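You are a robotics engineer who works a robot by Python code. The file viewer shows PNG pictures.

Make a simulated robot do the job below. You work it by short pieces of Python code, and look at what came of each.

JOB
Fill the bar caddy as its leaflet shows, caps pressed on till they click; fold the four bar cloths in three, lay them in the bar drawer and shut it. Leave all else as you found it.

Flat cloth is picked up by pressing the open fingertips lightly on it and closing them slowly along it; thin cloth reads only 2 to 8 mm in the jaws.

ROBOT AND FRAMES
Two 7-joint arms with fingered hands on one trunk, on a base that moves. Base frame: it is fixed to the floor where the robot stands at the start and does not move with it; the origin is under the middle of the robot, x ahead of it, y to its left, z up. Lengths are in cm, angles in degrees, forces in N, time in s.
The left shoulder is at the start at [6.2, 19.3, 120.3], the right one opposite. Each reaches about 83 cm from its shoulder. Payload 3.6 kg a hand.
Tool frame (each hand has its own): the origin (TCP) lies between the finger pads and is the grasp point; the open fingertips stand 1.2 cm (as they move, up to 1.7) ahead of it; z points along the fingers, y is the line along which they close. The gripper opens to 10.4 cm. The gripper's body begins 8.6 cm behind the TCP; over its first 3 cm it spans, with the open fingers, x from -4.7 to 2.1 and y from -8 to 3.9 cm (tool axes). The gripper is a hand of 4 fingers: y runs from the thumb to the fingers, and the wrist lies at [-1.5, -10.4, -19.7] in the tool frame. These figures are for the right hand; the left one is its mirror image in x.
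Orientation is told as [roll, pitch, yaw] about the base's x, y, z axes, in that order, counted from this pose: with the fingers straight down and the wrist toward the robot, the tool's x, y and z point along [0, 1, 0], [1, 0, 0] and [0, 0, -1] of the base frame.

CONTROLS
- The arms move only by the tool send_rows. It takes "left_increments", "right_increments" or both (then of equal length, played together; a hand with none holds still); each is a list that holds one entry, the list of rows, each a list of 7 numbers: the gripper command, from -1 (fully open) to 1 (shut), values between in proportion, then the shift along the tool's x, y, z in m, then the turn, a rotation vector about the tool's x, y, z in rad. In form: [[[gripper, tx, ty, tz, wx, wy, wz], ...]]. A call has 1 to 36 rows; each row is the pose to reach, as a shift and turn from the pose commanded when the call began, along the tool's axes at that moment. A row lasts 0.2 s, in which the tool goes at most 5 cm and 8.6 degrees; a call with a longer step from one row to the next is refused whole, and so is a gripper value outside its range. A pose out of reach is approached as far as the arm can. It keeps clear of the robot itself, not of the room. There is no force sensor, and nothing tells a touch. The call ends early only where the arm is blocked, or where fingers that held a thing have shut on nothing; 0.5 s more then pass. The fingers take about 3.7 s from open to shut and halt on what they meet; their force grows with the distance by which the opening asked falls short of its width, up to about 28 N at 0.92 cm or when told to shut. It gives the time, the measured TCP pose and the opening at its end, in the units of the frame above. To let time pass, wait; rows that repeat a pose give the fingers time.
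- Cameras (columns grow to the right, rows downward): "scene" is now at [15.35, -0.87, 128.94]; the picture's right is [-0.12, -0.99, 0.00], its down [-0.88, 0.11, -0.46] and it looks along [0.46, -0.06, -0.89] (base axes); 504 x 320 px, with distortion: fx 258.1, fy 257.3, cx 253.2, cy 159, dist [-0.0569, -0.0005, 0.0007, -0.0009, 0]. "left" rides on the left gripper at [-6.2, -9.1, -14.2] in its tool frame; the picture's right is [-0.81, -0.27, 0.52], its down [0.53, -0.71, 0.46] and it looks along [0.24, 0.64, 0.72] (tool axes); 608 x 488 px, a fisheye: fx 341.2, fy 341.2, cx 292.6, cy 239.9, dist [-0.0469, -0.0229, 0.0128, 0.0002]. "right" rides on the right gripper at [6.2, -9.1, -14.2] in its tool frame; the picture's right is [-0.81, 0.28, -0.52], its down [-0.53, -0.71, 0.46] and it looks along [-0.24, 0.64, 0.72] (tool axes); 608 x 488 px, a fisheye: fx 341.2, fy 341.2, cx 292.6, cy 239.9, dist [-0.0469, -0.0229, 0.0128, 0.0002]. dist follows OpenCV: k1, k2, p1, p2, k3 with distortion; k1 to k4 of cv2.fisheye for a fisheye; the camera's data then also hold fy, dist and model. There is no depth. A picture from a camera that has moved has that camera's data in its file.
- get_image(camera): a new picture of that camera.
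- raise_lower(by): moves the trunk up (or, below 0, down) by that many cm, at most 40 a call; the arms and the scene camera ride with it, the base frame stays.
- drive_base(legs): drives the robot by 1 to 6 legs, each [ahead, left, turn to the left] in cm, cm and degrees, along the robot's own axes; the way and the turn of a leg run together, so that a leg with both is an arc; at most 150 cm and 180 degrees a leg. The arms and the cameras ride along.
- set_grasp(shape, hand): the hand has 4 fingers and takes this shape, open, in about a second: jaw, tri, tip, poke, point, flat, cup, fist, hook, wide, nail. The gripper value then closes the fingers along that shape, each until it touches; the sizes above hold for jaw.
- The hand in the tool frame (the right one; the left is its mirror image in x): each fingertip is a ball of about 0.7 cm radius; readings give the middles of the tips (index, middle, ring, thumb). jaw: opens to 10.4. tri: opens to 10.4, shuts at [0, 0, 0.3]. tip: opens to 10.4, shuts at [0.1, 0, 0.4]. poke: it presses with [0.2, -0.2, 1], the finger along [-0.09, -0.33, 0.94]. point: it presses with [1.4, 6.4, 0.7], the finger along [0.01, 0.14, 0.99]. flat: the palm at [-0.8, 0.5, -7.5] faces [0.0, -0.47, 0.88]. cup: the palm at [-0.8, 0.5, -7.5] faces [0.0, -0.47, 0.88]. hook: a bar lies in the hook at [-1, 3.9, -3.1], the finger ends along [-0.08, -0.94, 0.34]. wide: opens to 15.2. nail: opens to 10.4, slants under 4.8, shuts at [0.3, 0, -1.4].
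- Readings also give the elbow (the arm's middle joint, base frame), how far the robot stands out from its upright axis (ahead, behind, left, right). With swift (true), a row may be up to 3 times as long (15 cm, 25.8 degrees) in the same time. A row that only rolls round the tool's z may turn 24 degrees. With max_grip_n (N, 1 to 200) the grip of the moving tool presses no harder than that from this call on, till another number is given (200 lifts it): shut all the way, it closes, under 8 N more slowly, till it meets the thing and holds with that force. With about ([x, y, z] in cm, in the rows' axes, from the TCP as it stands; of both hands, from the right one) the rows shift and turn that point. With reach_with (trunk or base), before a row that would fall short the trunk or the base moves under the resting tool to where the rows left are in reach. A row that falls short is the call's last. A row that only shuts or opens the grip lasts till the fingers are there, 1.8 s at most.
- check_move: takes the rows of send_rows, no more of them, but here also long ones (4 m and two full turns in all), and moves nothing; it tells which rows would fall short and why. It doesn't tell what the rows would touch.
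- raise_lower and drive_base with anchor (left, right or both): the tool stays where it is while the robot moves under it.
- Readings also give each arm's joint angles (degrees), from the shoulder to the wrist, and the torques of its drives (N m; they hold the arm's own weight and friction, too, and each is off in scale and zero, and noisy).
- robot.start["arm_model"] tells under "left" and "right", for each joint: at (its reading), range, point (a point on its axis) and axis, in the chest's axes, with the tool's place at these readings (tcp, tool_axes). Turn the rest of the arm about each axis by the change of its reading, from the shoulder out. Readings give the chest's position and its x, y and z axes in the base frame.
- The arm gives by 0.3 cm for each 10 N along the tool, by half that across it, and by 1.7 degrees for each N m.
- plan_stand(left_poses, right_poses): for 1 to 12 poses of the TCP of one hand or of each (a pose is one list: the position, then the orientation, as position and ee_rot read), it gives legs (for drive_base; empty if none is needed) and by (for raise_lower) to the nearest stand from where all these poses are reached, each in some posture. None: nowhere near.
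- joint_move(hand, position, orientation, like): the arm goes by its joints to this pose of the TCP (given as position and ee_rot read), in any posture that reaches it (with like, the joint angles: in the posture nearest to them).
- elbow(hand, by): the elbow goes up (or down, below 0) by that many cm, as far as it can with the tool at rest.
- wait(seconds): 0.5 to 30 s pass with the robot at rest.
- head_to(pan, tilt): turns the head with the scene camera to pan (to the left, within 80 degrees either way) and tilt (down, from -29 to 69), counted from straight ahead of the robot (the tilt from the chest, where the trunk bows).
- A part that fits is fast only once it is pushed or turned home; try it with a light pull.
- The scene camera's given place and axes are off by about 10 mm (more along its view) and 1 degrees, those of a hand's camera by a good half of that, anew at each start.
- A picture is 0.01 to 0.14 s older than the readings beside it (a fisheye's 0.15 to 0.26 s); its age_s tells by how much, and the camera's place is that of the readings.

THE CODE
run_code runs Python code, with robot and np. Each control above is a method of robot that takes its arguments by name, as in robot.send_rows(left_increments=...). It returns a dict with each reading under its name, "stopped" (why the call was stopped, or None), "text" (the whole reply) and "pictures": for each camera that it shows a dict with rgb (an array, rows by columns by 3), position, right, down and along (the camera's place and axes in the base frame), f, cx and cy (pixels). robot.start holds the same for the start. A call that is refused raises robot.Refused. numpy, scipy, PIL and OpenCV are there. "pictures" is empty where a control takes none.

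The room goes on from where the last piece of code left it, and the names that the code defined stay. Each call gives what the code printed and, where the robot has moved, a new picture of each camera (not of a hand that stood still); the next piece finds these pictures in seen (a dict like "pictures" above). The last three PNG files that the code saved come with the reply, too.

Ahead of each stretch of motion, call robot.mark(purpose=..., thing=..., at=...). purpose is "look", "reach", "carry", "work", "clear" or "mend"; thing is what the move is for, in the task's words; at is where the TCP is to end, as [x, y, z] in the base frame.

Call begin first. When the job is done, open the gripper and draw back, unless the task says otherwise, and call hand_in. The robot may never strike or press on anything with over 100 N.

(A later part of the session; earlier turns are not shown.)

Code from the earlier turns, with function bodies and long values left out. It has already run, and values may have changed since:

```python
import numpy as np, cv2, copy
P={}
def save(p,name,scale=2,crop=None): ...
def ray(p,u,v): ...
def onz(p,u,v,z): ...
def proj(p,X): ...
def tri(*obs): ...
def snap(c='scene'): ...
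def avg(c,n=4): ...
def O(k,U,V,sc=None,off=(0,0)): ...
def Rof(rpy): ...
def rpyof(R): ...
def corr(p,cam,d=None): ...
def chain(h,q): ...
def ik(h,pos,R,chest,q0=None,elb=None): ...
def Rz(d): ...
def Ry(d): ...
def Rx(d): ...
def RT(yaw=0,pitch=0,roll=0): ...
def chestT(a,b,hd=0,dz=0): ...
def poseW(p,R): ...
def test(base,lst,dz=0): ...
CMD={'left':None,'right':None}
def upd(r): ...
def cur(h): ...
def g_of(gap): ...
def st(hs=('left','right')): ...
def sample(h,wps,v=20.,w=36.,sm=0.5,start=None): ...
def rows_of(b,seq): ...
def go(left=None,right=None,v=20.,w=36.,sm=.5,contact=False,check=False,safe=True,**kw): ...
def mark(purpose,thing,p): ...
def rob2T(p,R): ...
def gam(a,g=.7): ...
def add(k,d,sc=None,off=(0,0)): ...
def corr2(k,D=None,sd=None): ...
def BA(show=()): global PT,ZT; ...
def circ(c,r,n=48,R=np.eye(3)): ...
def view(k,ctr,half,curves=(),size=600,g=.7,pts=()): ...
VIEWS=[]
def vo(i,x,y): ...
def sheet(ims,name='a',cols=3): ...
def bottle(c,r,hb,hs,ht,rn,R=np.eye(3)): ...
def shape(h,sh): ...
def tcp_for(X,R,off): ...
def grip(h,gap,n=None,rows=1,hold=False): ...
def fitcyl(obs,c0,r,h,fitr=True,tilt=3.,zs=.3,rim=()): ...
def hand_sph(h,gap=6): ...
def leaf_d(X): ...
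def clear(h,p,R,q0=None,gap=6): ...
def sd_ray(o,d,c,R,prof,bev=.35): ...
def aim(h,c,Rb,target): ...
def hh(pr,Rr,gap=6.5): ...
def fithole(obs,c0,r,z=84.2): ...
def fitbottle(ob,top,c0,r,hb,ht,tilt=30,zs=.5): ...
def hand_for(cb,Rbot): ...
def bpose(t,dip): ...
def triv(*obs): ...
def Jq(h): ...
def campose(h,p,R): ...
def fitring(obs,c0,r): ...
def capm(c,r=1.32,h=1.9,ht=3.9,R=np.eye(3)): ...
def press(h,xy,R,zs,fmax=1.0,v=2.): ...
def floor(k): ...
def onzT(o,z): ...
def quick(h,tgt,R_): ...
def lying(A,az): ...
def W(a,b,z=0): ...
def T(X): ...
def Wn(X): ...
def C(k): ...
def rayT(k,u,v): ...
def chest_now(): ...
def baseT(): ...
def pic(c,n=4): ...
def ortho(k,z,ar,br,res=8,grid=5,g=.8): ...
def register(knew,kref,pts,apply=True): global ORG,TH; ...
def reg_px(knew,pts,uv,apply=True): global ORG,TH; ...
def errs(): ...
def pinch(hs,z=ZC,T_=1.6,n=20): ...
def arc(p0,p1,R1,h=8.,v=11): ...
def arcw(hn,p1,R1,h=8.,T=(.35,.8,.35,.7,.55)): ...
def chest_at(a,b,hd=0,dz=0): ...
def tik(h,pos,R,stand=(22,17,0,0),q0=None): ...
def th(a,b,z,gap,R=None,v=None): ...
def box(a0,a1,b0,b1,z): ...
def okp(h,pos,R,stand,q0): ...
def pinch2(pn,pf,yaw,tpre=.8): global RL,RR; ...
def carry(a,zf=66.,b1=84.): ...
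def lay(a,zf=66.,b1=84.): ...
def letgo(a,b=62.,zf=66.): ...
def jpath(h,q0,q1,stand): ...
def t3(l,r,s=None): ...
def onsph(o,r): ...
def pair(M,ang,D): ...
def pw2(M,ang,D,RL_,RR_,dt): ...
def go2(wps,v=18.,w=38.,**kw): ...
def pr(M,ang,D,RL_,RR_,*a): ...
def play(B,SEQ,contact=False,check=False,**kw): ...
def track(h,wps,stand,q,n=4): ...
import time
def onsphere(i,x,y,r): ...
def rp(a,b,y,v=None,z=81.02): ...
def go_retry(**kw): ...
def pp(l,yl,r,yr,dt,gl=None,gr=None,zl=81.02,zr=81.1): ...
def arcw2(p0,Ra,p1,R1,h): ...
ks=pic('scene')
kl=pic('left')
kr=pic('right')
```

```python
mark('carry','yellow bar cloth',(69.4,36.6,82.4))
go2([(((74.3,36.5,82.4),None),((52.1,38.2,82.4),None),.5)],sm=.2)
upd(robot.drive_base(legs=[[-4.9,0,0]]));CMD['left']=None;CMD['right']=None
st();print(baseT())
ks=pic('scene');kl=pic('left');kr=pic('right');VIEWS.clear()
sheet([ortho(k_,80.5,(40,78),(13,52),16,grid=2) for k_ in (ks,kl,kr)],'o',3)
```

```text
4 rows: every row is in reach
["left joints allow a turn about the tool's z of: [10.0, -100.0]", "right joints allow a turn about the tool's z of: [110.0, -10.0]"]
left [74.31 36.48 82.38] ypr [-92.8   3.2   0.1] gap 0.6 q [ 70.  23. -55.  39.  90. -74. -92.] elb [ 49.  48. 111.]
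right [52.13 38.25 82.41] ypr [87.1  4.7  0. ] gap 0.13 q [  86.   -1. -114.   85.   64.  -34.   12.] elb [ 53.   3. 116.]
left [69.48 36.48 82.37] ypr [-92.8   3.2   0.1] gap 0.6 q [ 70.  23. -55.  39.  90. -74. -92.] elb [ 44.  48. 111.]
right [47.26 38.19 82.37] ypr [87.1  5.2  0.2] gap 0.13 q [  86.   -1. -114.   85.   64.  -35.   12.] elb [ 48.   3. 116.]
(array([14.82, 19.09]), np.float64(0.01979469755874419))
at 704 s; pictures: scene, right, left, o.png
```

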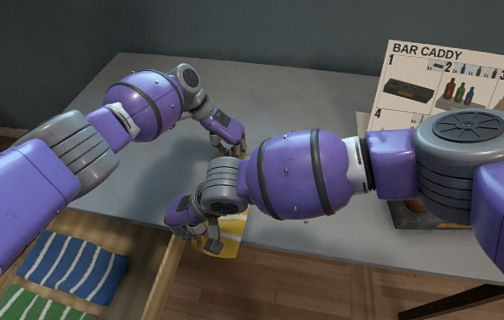

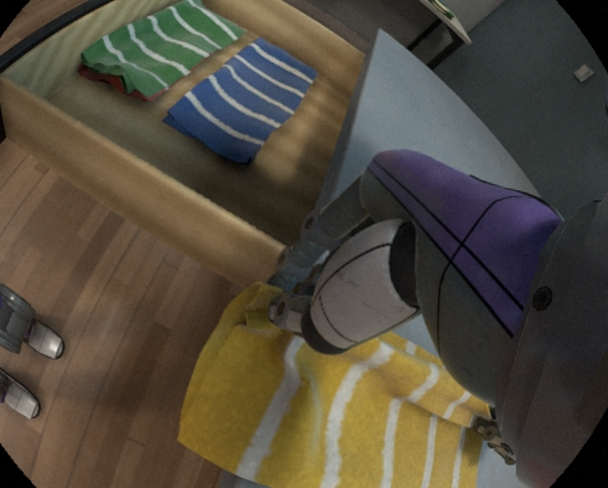

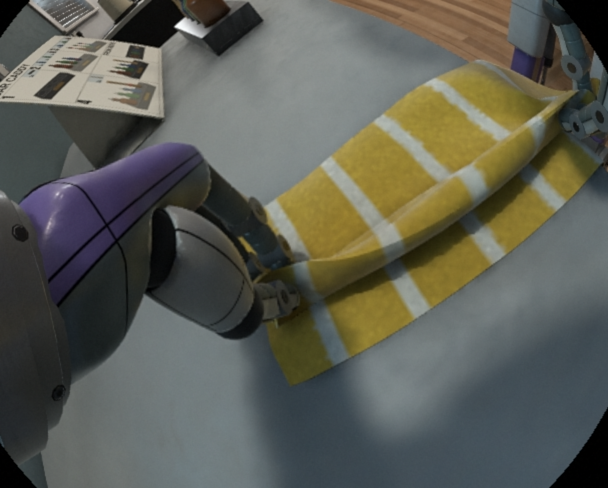

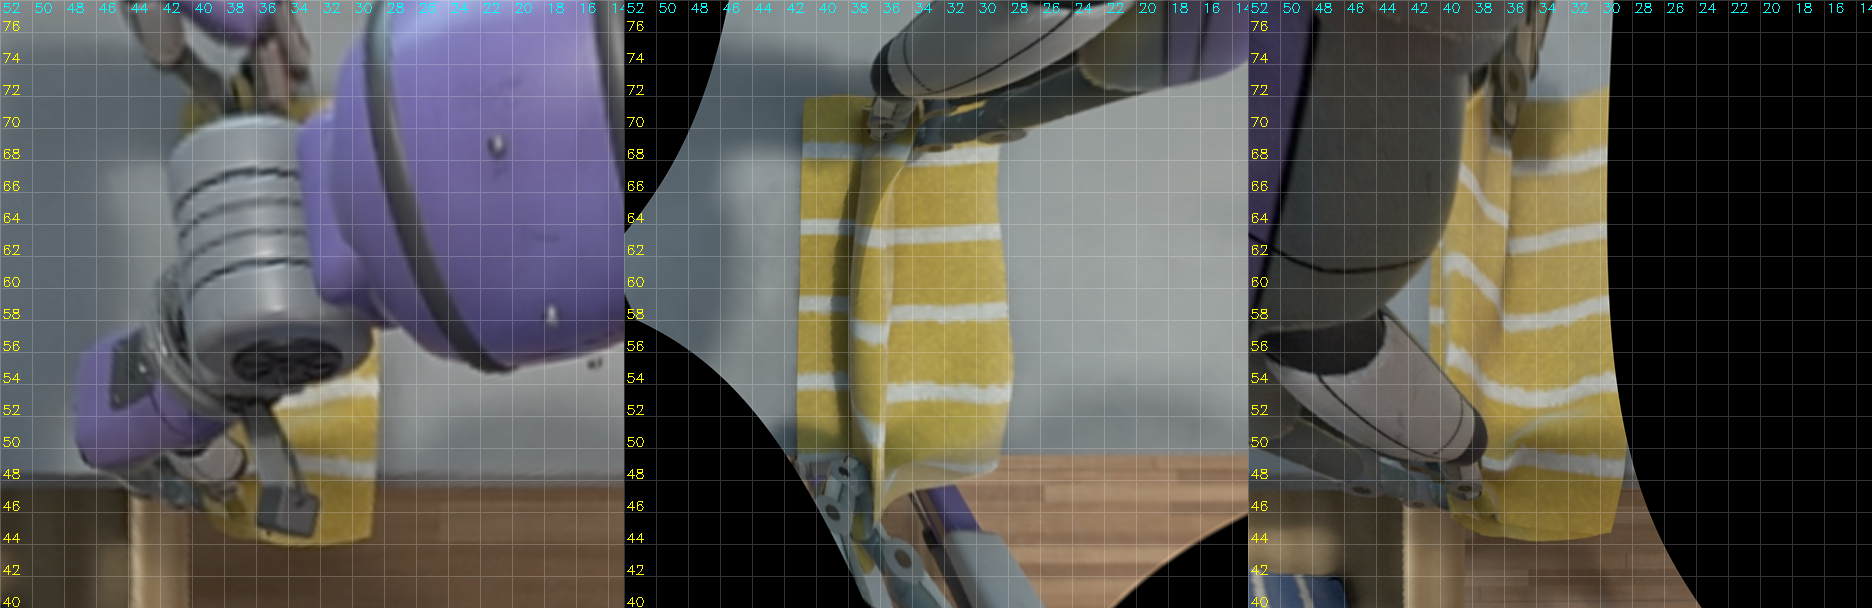

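```python
mark('clear','yellow bar cloth',(43,34.8,82.5))
L_=[((69.5,40.3,82.1),RT(-86,0),4.2,None,2.2),((69,41.2,86.5),RT(-78,0),5,None,.6),((65,42.5,89),RT(-50,-8),6,None,1.0),((55,39,88.5),RT(0,-25),7.5,14),((43,34.8,83),RT(0,-58),9,12)]
R_=[((47.4,41,82.4),RT(87,2),4.2,None,2.2),((47.6,40.6,87),RT(85,0),5,None,.6),((49,27,91),RT(82,0),6,18),((51,12,91),RT(80,0),6.7,18)]
go_retry(left=L_,right=R_,sm=.35)
ks=pic('scene');kl=pic('left');kr=pic('right');VIEWS.clear()
sheet([ortho(ks,80.5,(38,78),(15,55),16,grid=2),view(kl,(55,35,80),170,size=640),view(kr,(52,35,80),110,size=640)],'o',3)
```

```text
34 rows: every row is in reach
["left joints allow a turn about the tool's z of: [150.0, -20.0]", "right joints allow a turn about the tool's z of: [110.0, -180.0]"]
left [42.96 34.78 83.04] ypr [  0.1 -58.3  -0.3] gap 9.05 q [ -19.   29.  -35.  101. -124.  -57.  136.] elb [  5.  52. 103.]
right [50.95 12.03 91.05] ypr [80.   0.1  0. ] gap 6.94 q [  92.   52. -106.  118.   78.  -34.  -16.] elb [ 39. -23. 121.]
at 712 s; pictures: scene, right, left, o.png
```

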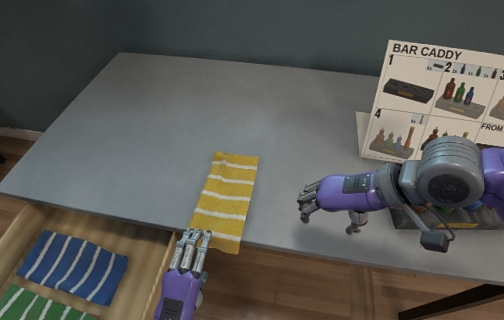

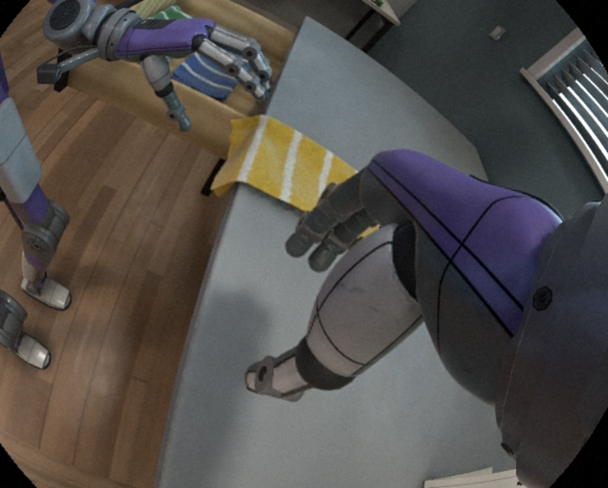

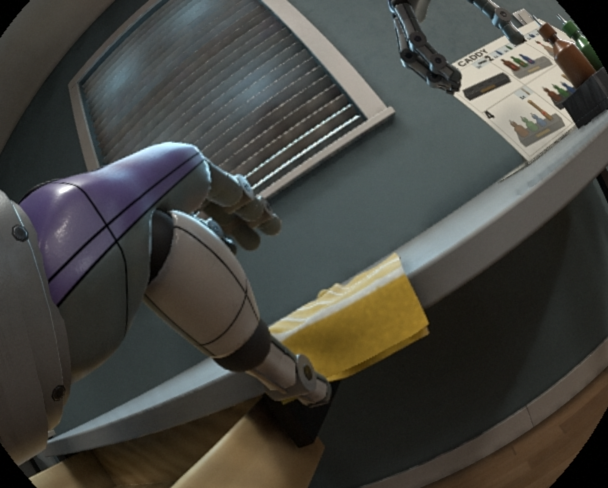

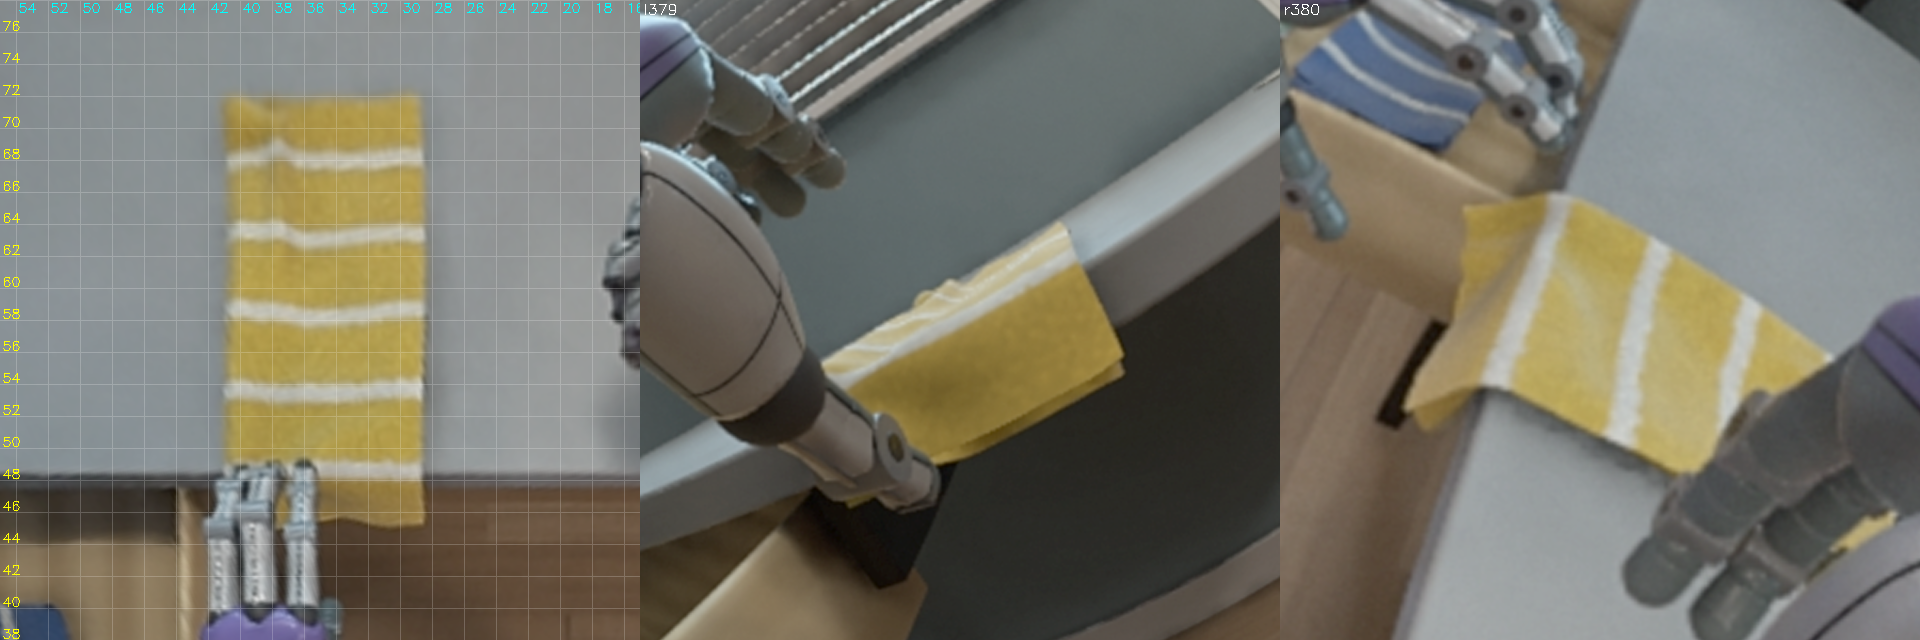

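```python
print(triv(vo(0,483,355),vo(1,125,408)),triv(vo(0,483,375),vo(1,145,430)))
B_=34.6;RE=RT(4,-62)
SC=[th(43.8,B_-.3,73.8,9.2,v=10),th(49,B_,73,9.2,v=8),th(48.9,B_,75.3,6.6,v=5),th(47.3,B_,76.5,5,v=5),th(46.6,B_,78,3.2,v=5)]
CL=[((46.8,B_,80.2),RE,0,5,1.9)]
CA=[((44,39,88),RT(10,-64),None,14),((38,52,100),RT(45,-66),None,20),((37.5,72,102),RT(80,-62),None,22),((37.5,84,96),RT(90,-55),None,14)]
print(go(left=SC+CL,check=True))
print(go(left=[((46.8,B_,80.2),RE)]+CA+lay(37.5,68,84.3)+letgo(37.5,62.3,68.2),check=True,v=40,w=60))
sheet([ortho(ks,68.3,(12,52),(50,95),14,grid=2),ortho(kr,68.3,(12,52),(50,95),14,grid=2),ortho('r374' if 'r374' in P else kr,68.3,(12,52),(50,95),14,grid=2)],'o',3);print([k for k in P][-12:])
```

```text
(array([46.48, 28.99, 76.81]), [0.1, 0.1]) (array([47.66, 29.33, 75.84]), [0.14, 0.14])
29 rows: every row is in reach
True
53 rows: every row is in reach
True
['s369', 'l370', 'r371', 's372', 'l373', 'r374', 's375', 'l376', 'r377', 's378', 'l379', 'r380']
at 712 s; pictures: scene, o.png
```

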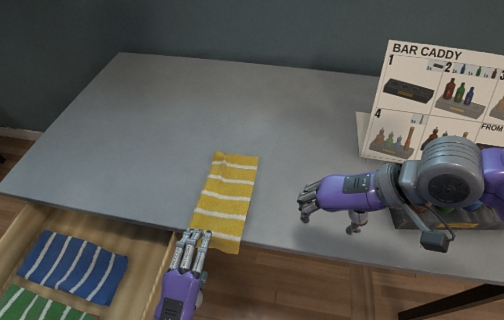

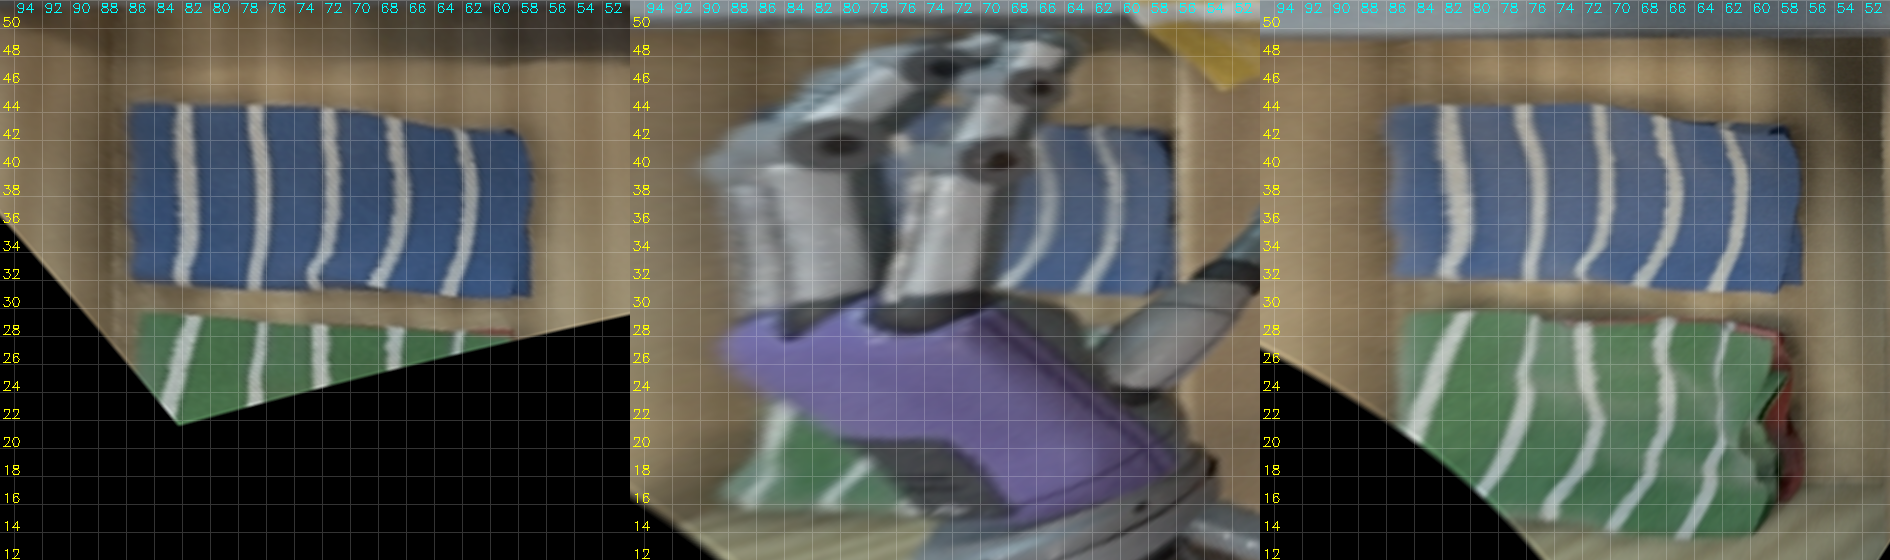

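```python
mark('reach','yellow bar cloth',(46.8,B_,80.2))
go(left=SC+CL,sm=.3,max_grip_n=15)
errs()
ks=pic('scene');kl=pic('left');kr=pic('right');VIEWS.clear()
sheet([view(ks,(50,35,80),60,size=640),view(kl,(310,290),130,size=640),view(kr,(48,35,80),80,size=640)],'o',3)
```

```text
28 rows: every row is in reach
["left joints allow a turn about the tool's z of: [140.0, -20.0]"]
left [46.76 34.62 80.16] ypr [  3.9 -61.7   0.5] gap 0.54 q [ -10.   22.  -36.   88. -126.  -62.  139.] elb [  8.  49. 100.]
at 719 s; pictures: scene, left, o.png
```

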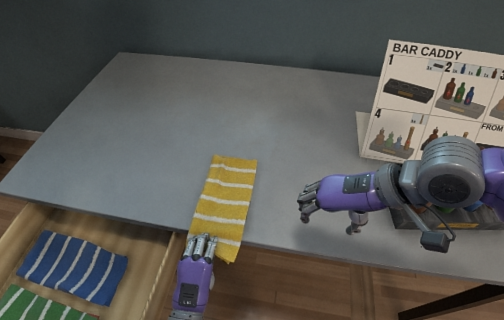

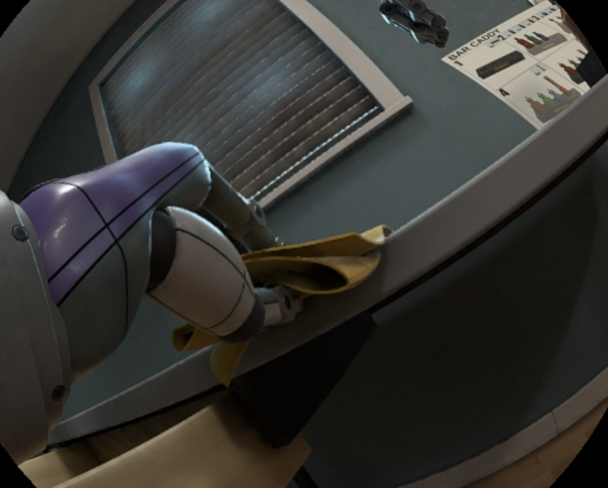

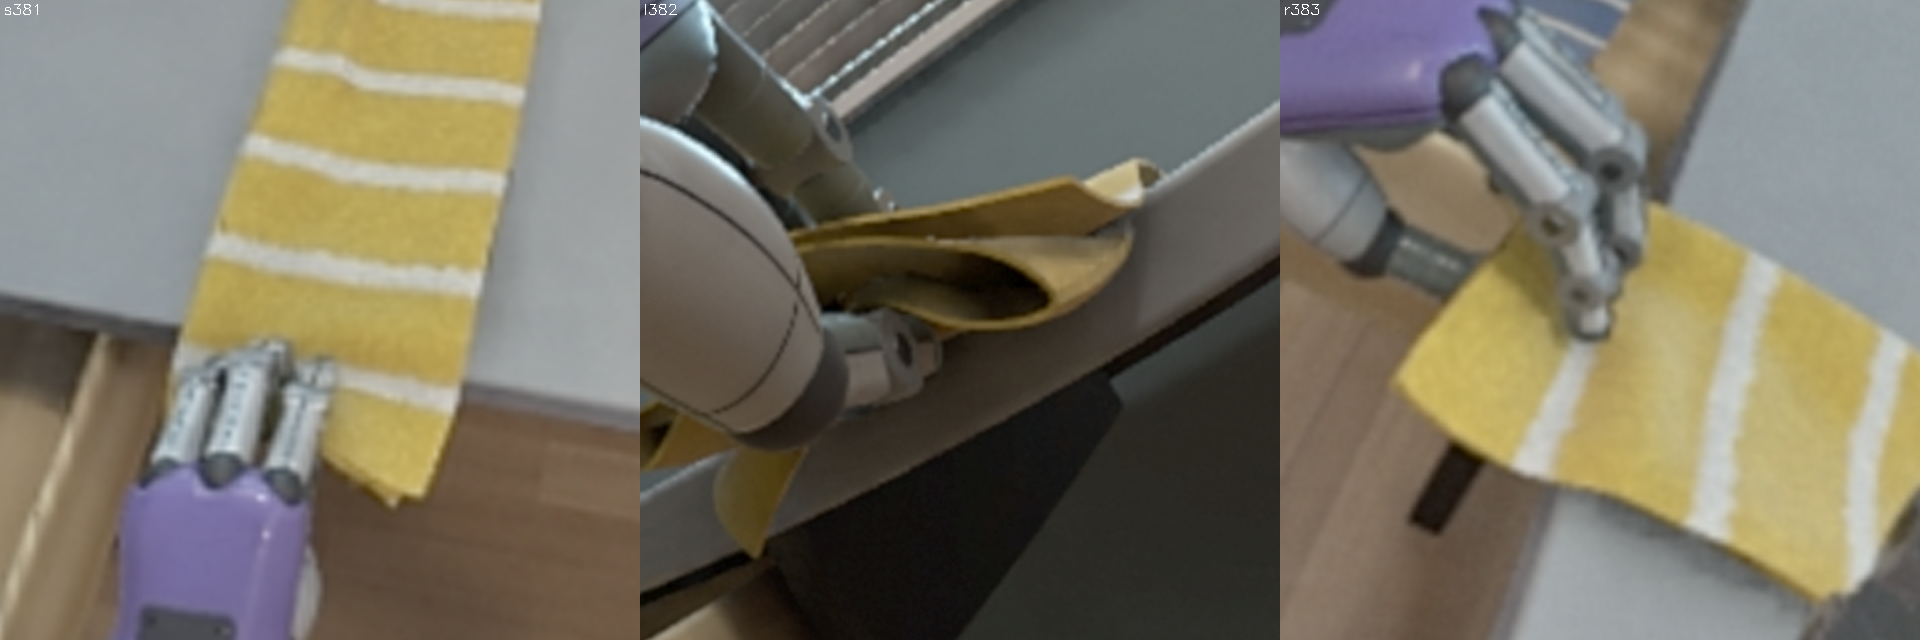

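```python
mark('carry','yellow bar cloth',(37.5,62.3,71))
go(left=CA[:3]+[((37.7,84,98),RT(90,-55),None,14)],sm=.5)
time.sleep(1.5)
ks=pic('scene');kl=pic('left');kr=pic('right');VIEWS.clear()
sheet([view(ks,(37,80,80),90,size=640),view(kl,(304,244),244,size=640),view(kr,(37,82,82),70,size=640)],'o',3)
```

```text
21 rows: every row is in reach
["left joints allow a turn about the tool's z of: [360.0, -310.0]"]
left [37.85 84.08 97.94] ypr [ 89.9 -55.    0.1] gap 0.33 q [ -8.  22.  30. 109. -60. -72.  85.] elb [  9.  52. 100.]
at 725 s; pictures: scene, left, o.png
```

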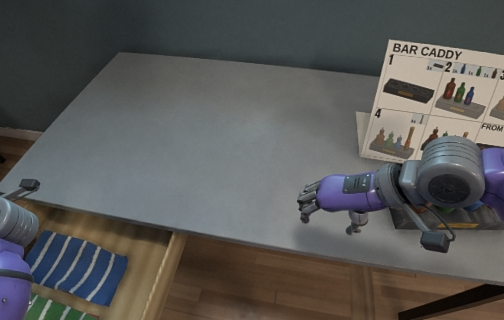

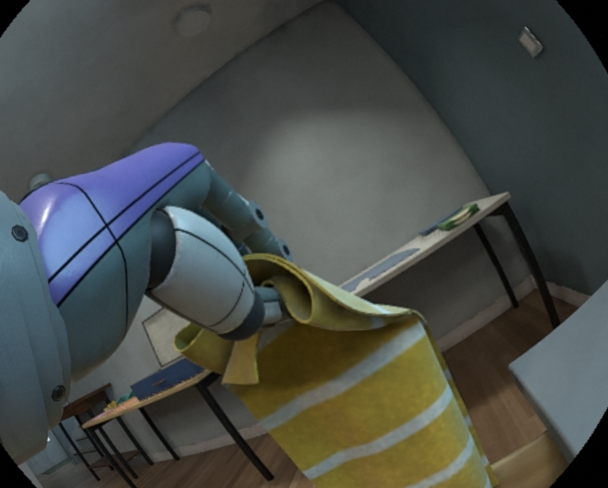

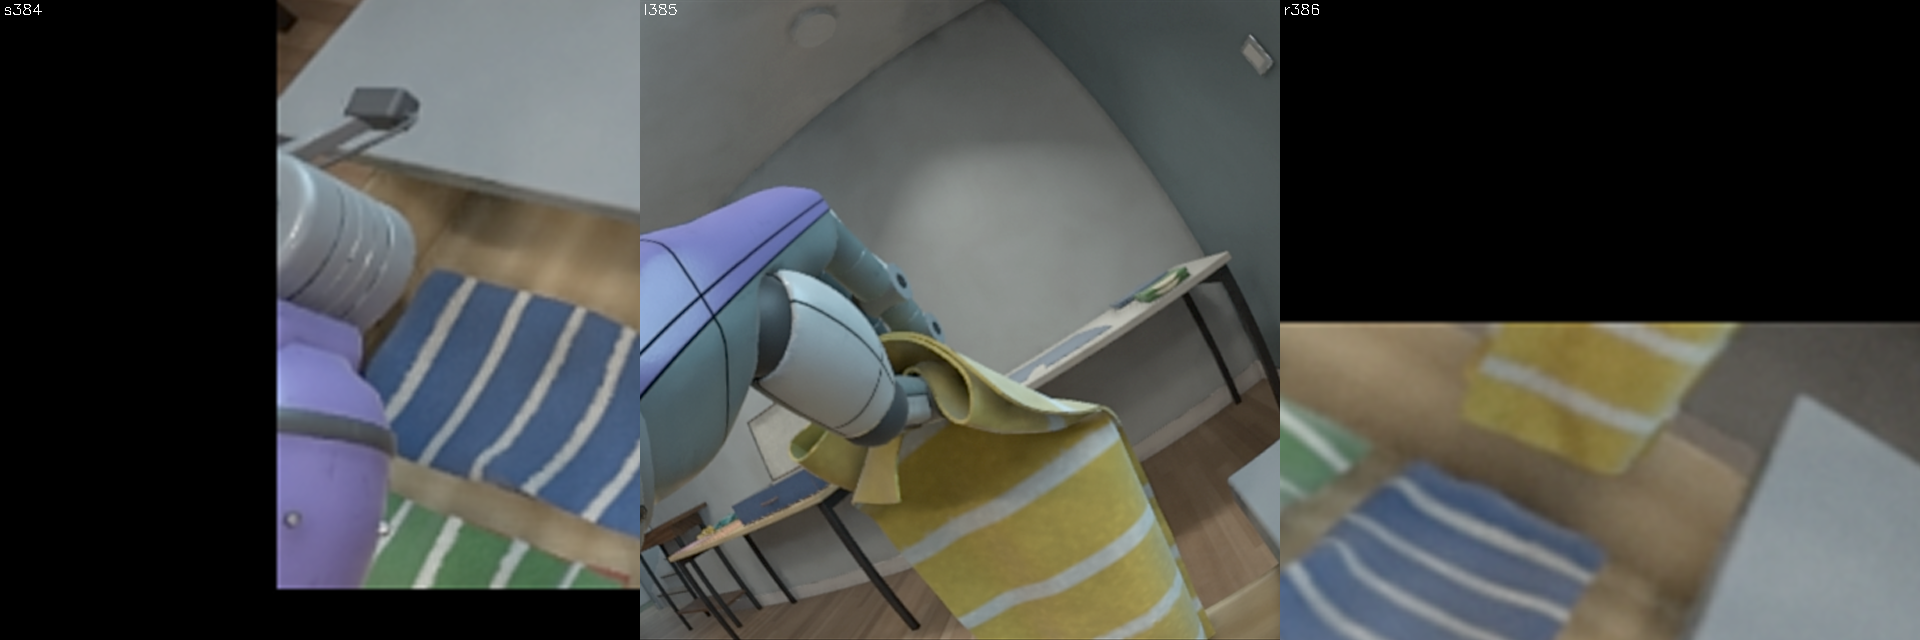

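```python
mark('look','bar drawer',cur('left')[0])
upd(robot.head_to(pan=58,tilt=52))
ks=pic('scene');kl=pic('left');kr=pic('right');VIEWS.clear()
sheet([view(ks,(34,76,75),110,size=900),view(kr,(37,84,74),50,size=900)],'o',2)
for x,y in ((185,410),(340,472)): pass
```

```text
at 727 s; pictures: scene, o.png
```

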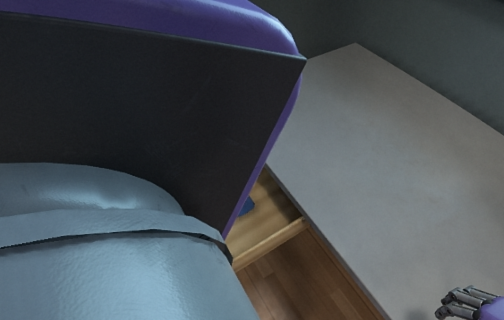

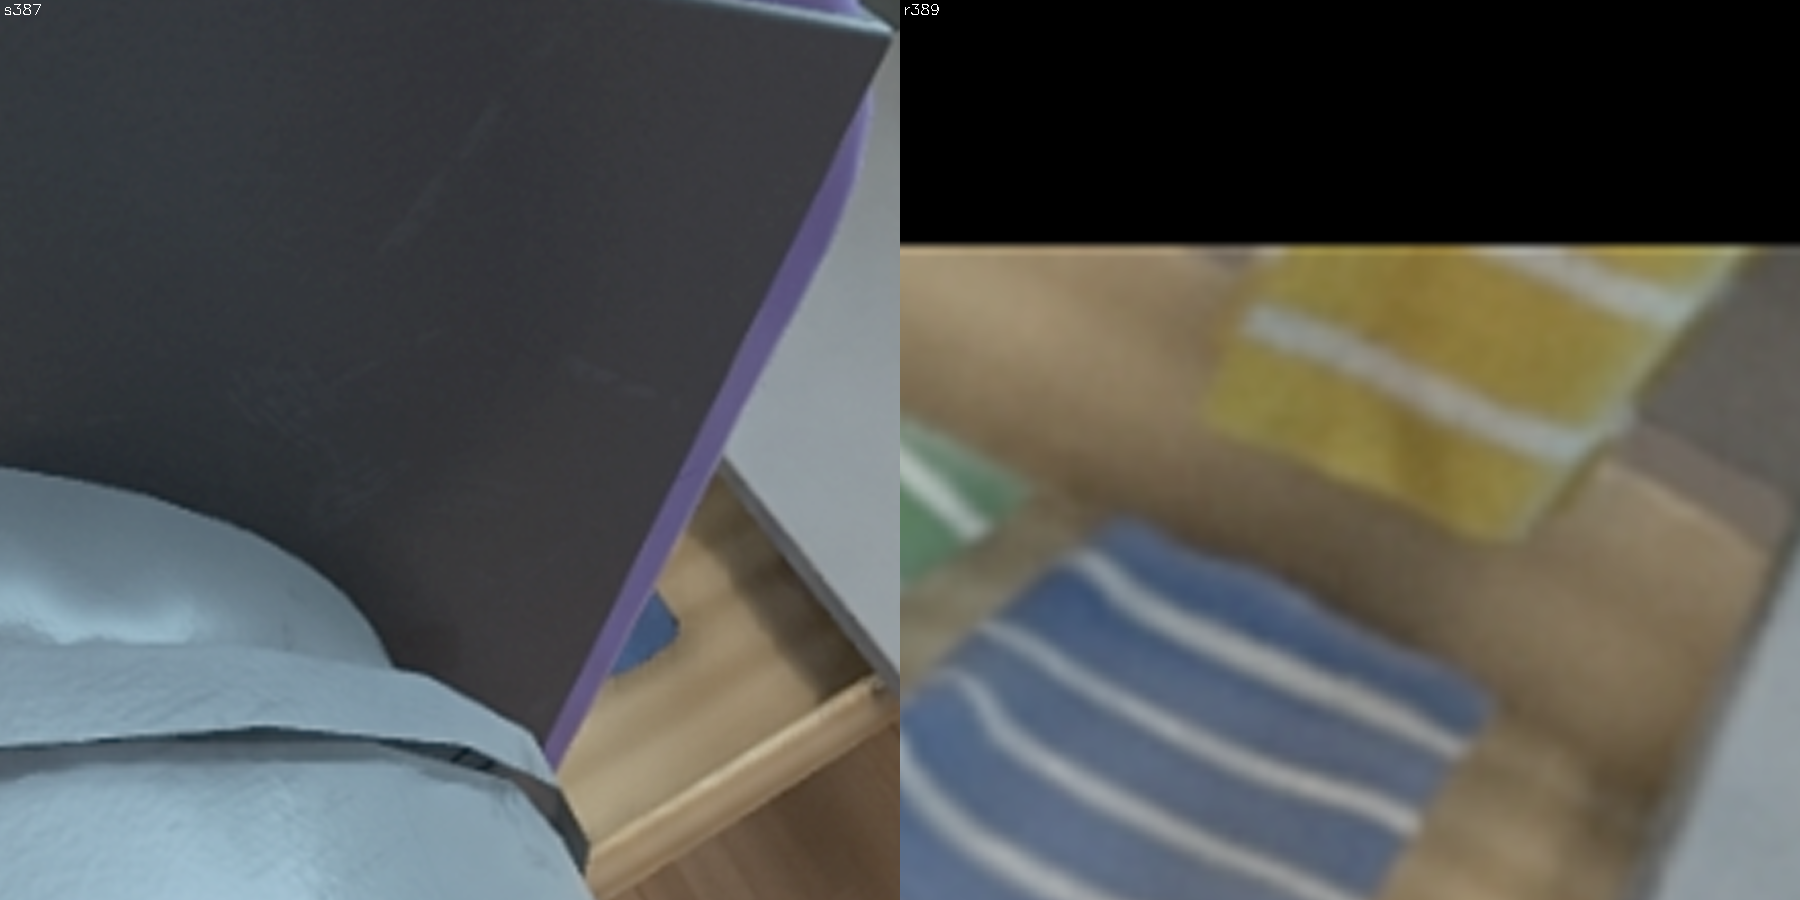

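```python
for x,y in ((305,415),(620,540)):
    o_,d_=rayT(*vo(1,x,y))
    print([np.round(o_+d_*(bb_-o_[1])/d_[1],1) for bb_ in (82,84,86,88)])
print(lay(37.5,68,84.3)[0][0],letgo(37.5,62.3,68.2)[0][0])
```

```text
[array([33.2, 82. , 73.8]), array([33., 84., 73.]), array([32.7, 86. , 72.2]), array([32.4, 88. , 71.4])]
[array([42.4, 82. , 74.7]), array([42.4, 84. , 74. ]), array([42.3, 86. , 73.2]), array([42.3, 88. , 72.4])]
(37.5, 84.89999999999999, 93.3) (37.5, 60.8, 71.2)
at 727 s; pictures: none, as the robot has not moved
```

```python
mark('carry','yellow bar cloth',(37.3,62.3,71))
go(left=[((37.7,85,93.0),RT(90,-52),None,8)]+lay(37.4,68,84.5)[1:],sm=.4)
ks=pic('scene');kl=pic('left');kr=pic('right');VIEWS.clear()
sheet([view(kl,(304,244),244,size=900),view(kr,(34,72,70),90,size=900)],'o',2)
```

```text
20 rows: every row is in reach
["left joints allow a turn about the tool's z of: [140.0, -230.0]"]
left [37.37 62.38 71.03] ypr [ 90.  -21.5  -0.1] gap 0.33 q [ -6.  12.   0.  93. -48. -80. 107.] elb [10. 45. 98.]
at 732 s; pictures: scene, left, o.png
```

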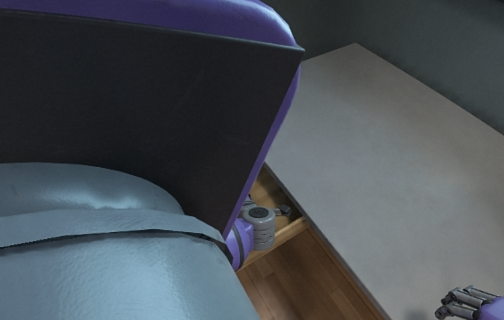

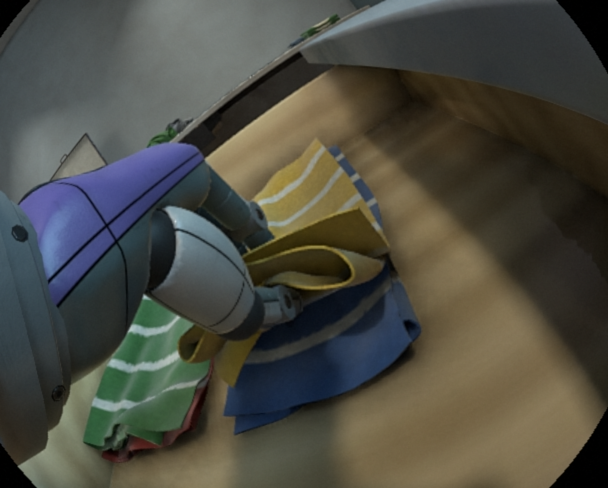

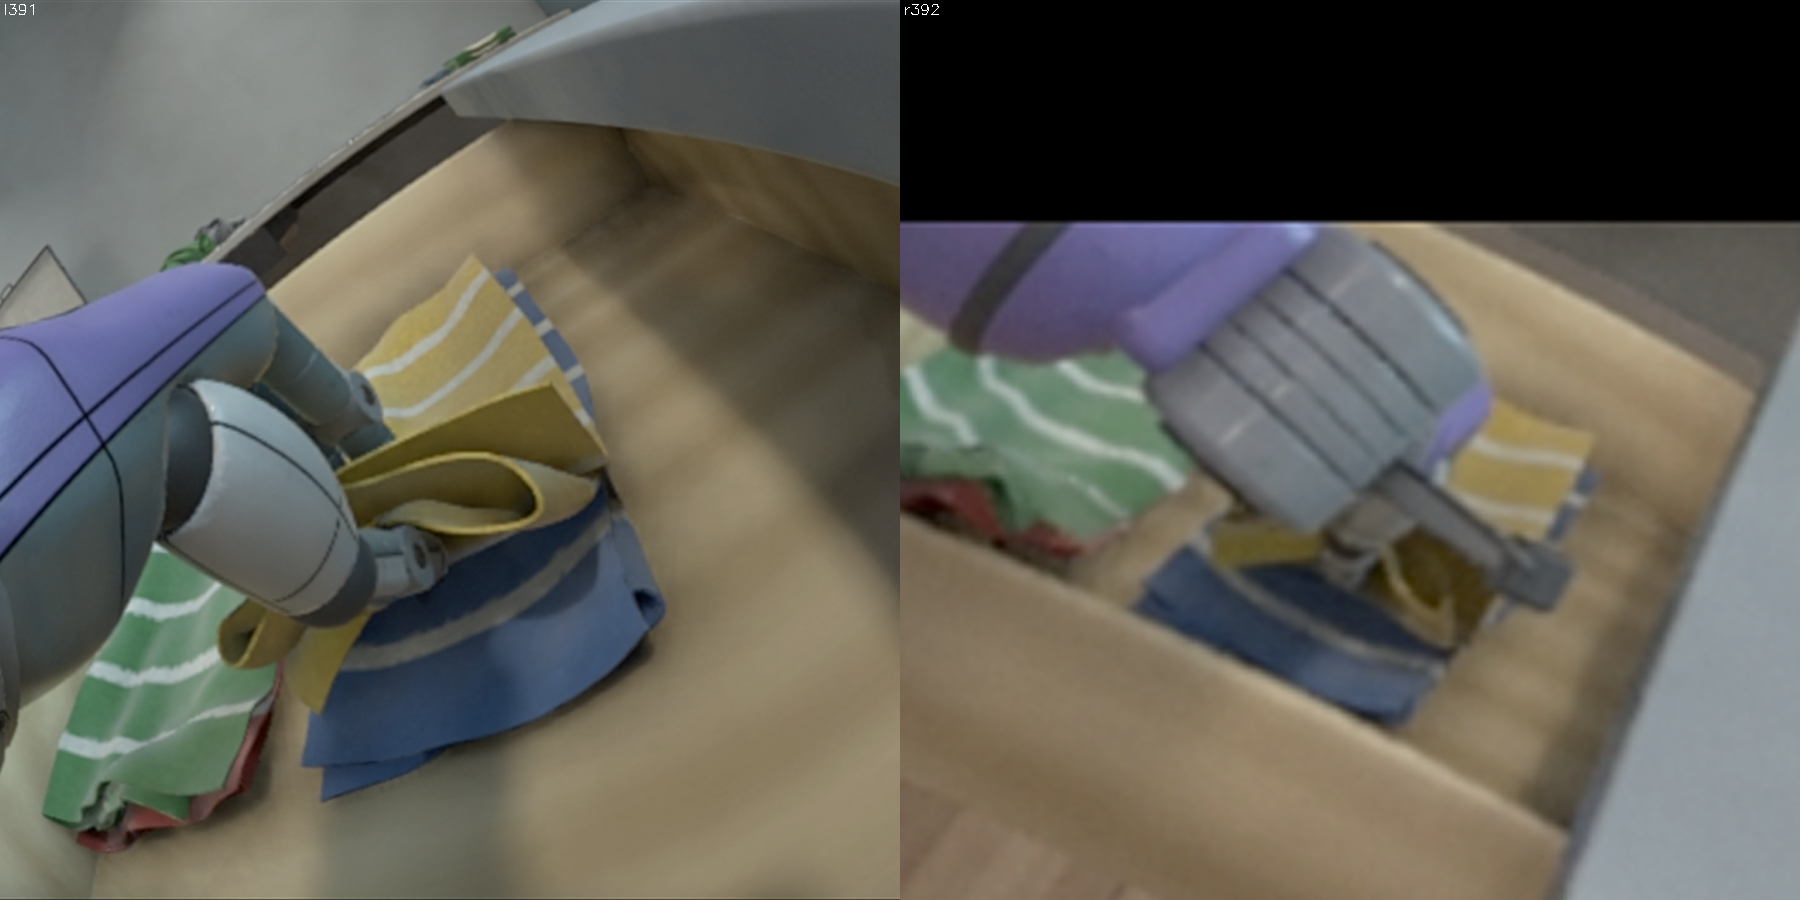

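```python
mark('clear','yellow bar cloth',(33,57,82))
go_retry(left=letgo(37.4,62.3,68.2)[:2]+[((36,57,78),RT(92,-10),5,10),((31,57,82),RT(100,-8),5.5,10)],sm=.35)
ks=pic('scene');kl=pic('left');kr=pic('right');VIEWS.clear()
sheet([view(kl,(304,280),244,size=980),view(kr,(30,72,70),90,size=980)],'o',2)
sheet([ortho(kl,69.5,(12,50),(52,92),22,grid=2),ortho(kr,69.5,(12,50),(52,92),22,grid=2)],'w',2)
```

```text
15 rows: every row is in reach
["left joints allow a turn about the tool's z of: [100.0, -30.0]"]
left [31.   57.01 82.03] ypr [99.9 -8.4  0.2] gap 5.42 q [ -20.    9.    6.  130.  -34. -101.   95.] elb [  3.  44. 101.]
at 735 s; pictures: scene, left, o.png, w.png
```

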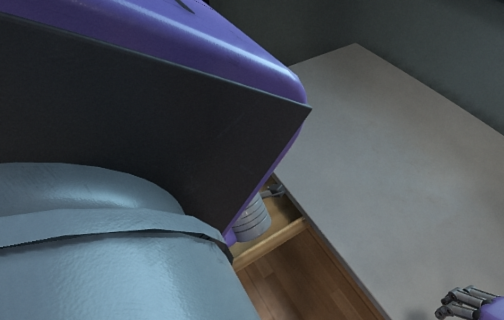

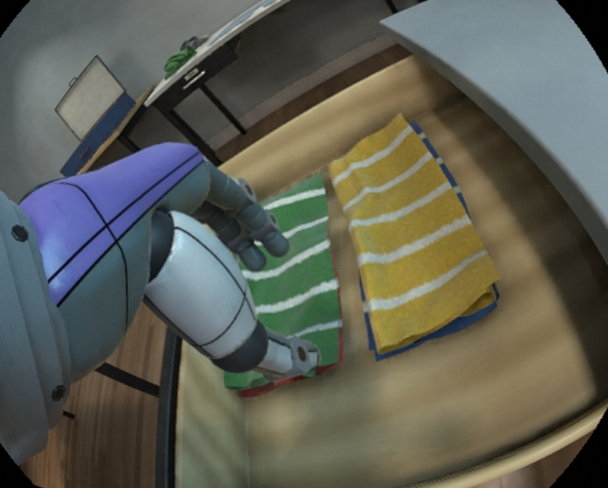

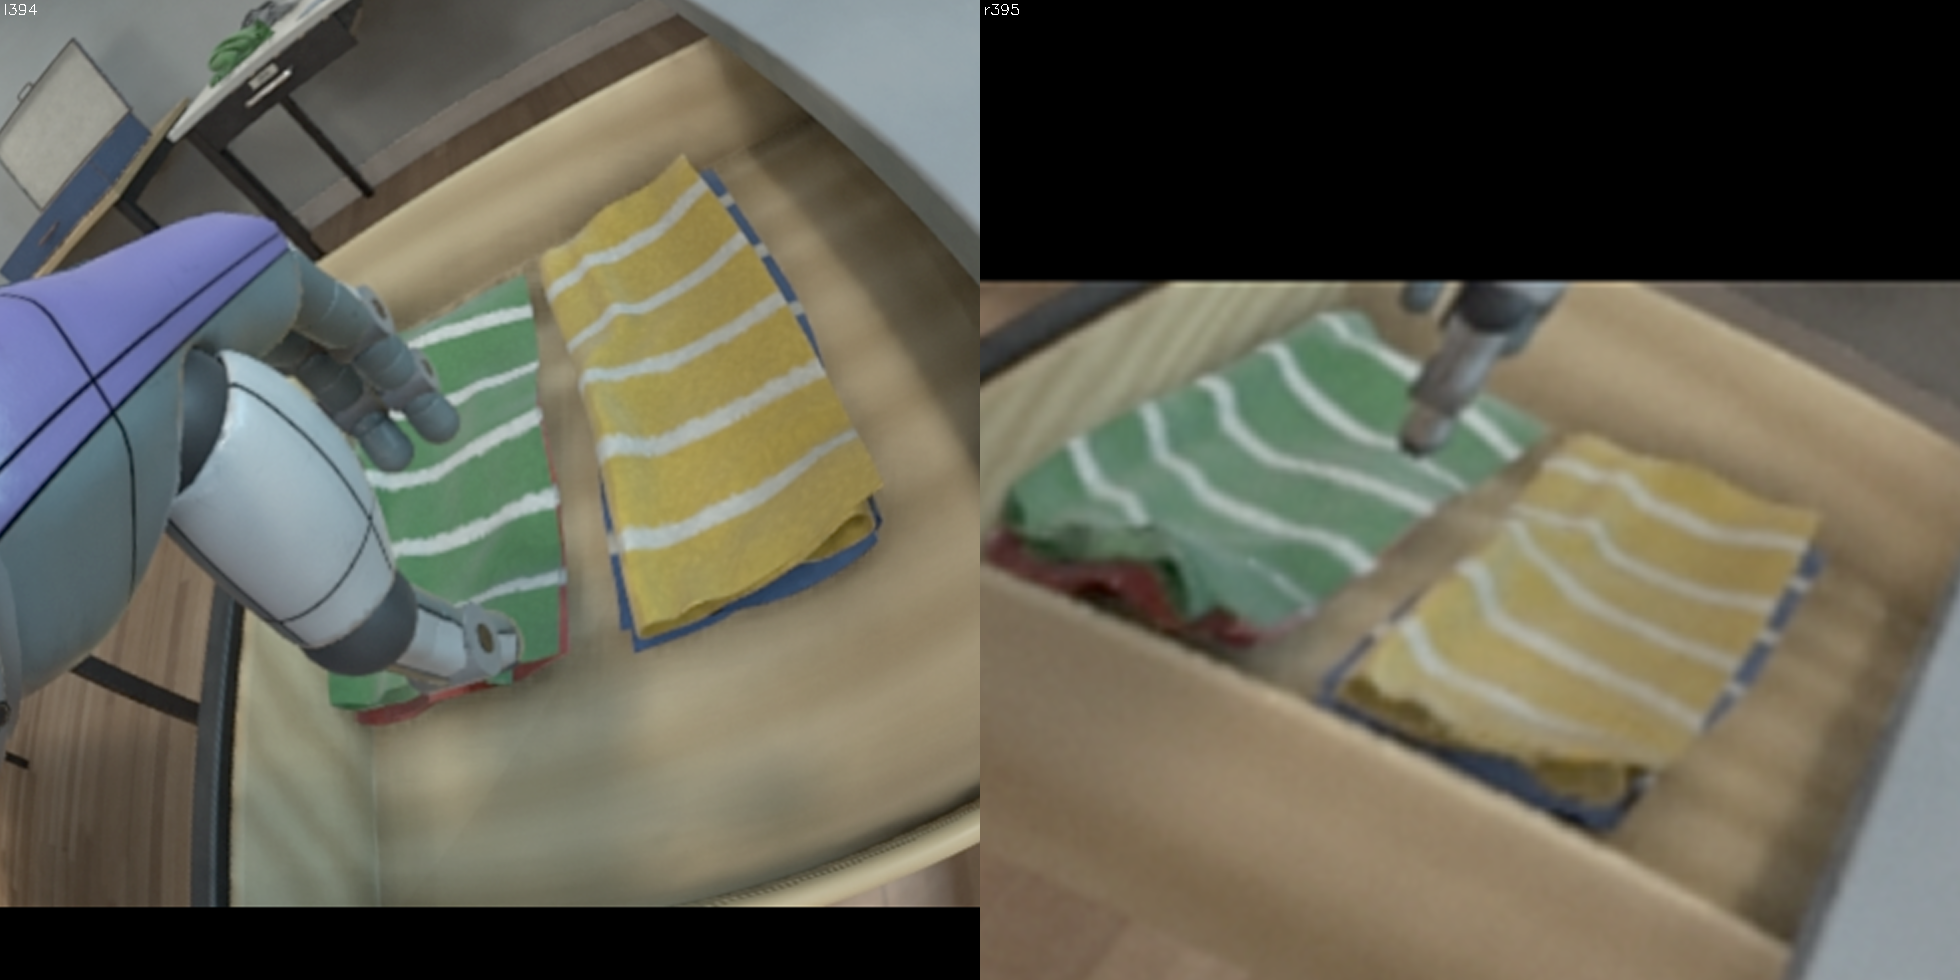

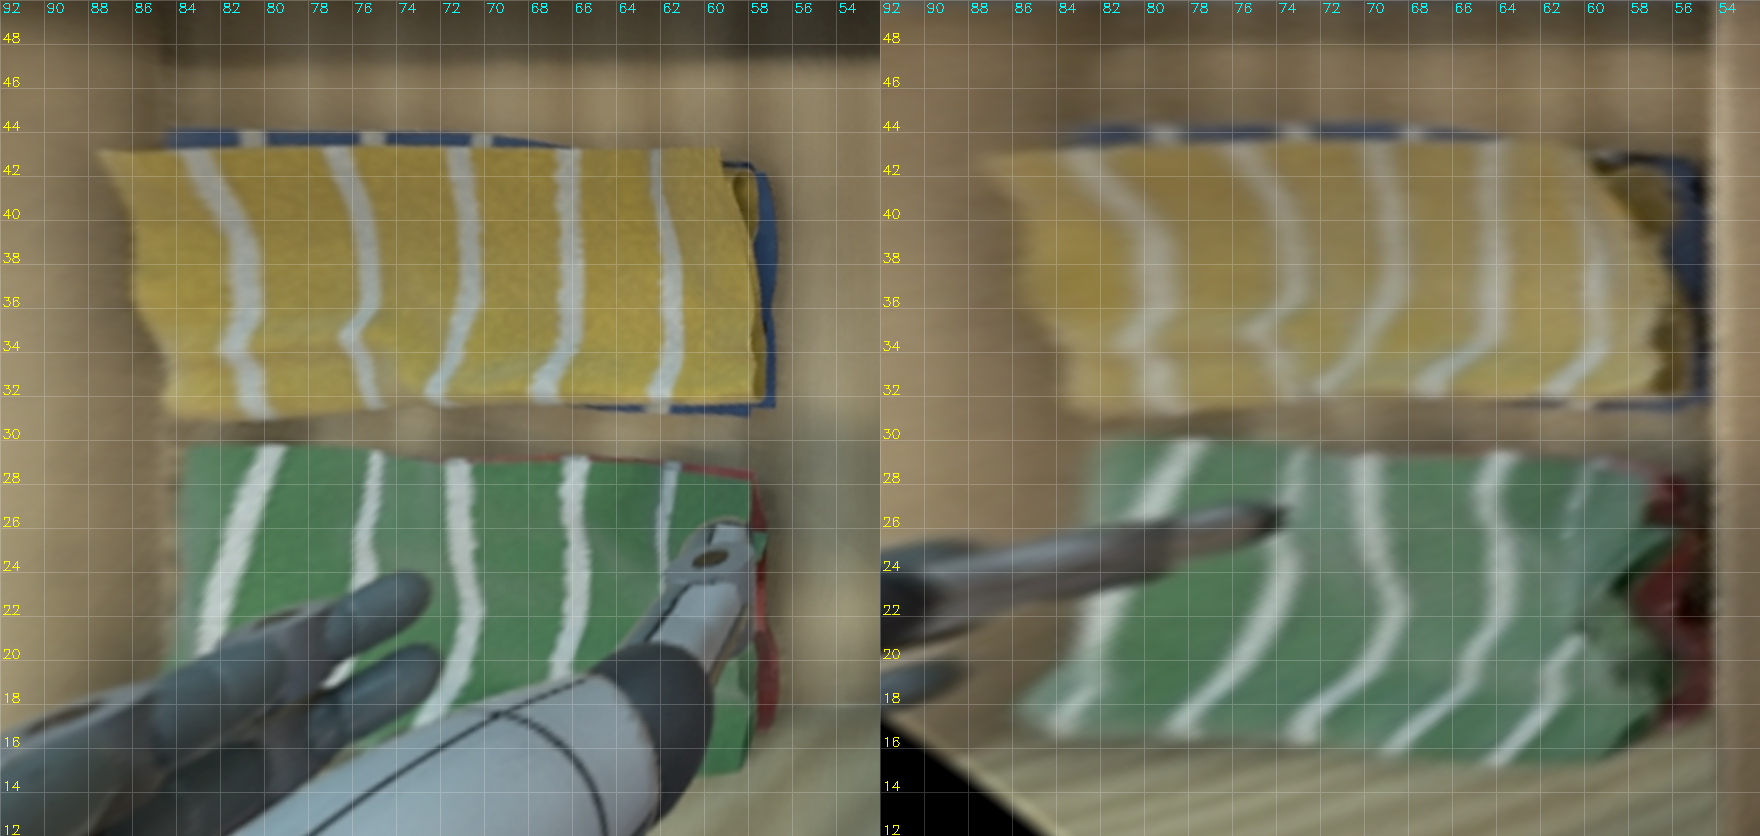

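```python
VIEWS.clear()
sheet([view('l391',(22,60,70),45,size=660,g=.65),view(kr,(22,60,70),28,size=660,g=.65),view('r377',(22,60,70),34,size=660,g=.65),view(kl,(22,60,70),60,size=660,g=.65),view('r374',(22,60,70),34,size=660,g=.65),view('r371',(22,60,70),30,size=660,g=.65)],'o',3)
```

```text
at 735 s; pictures: o.png
```

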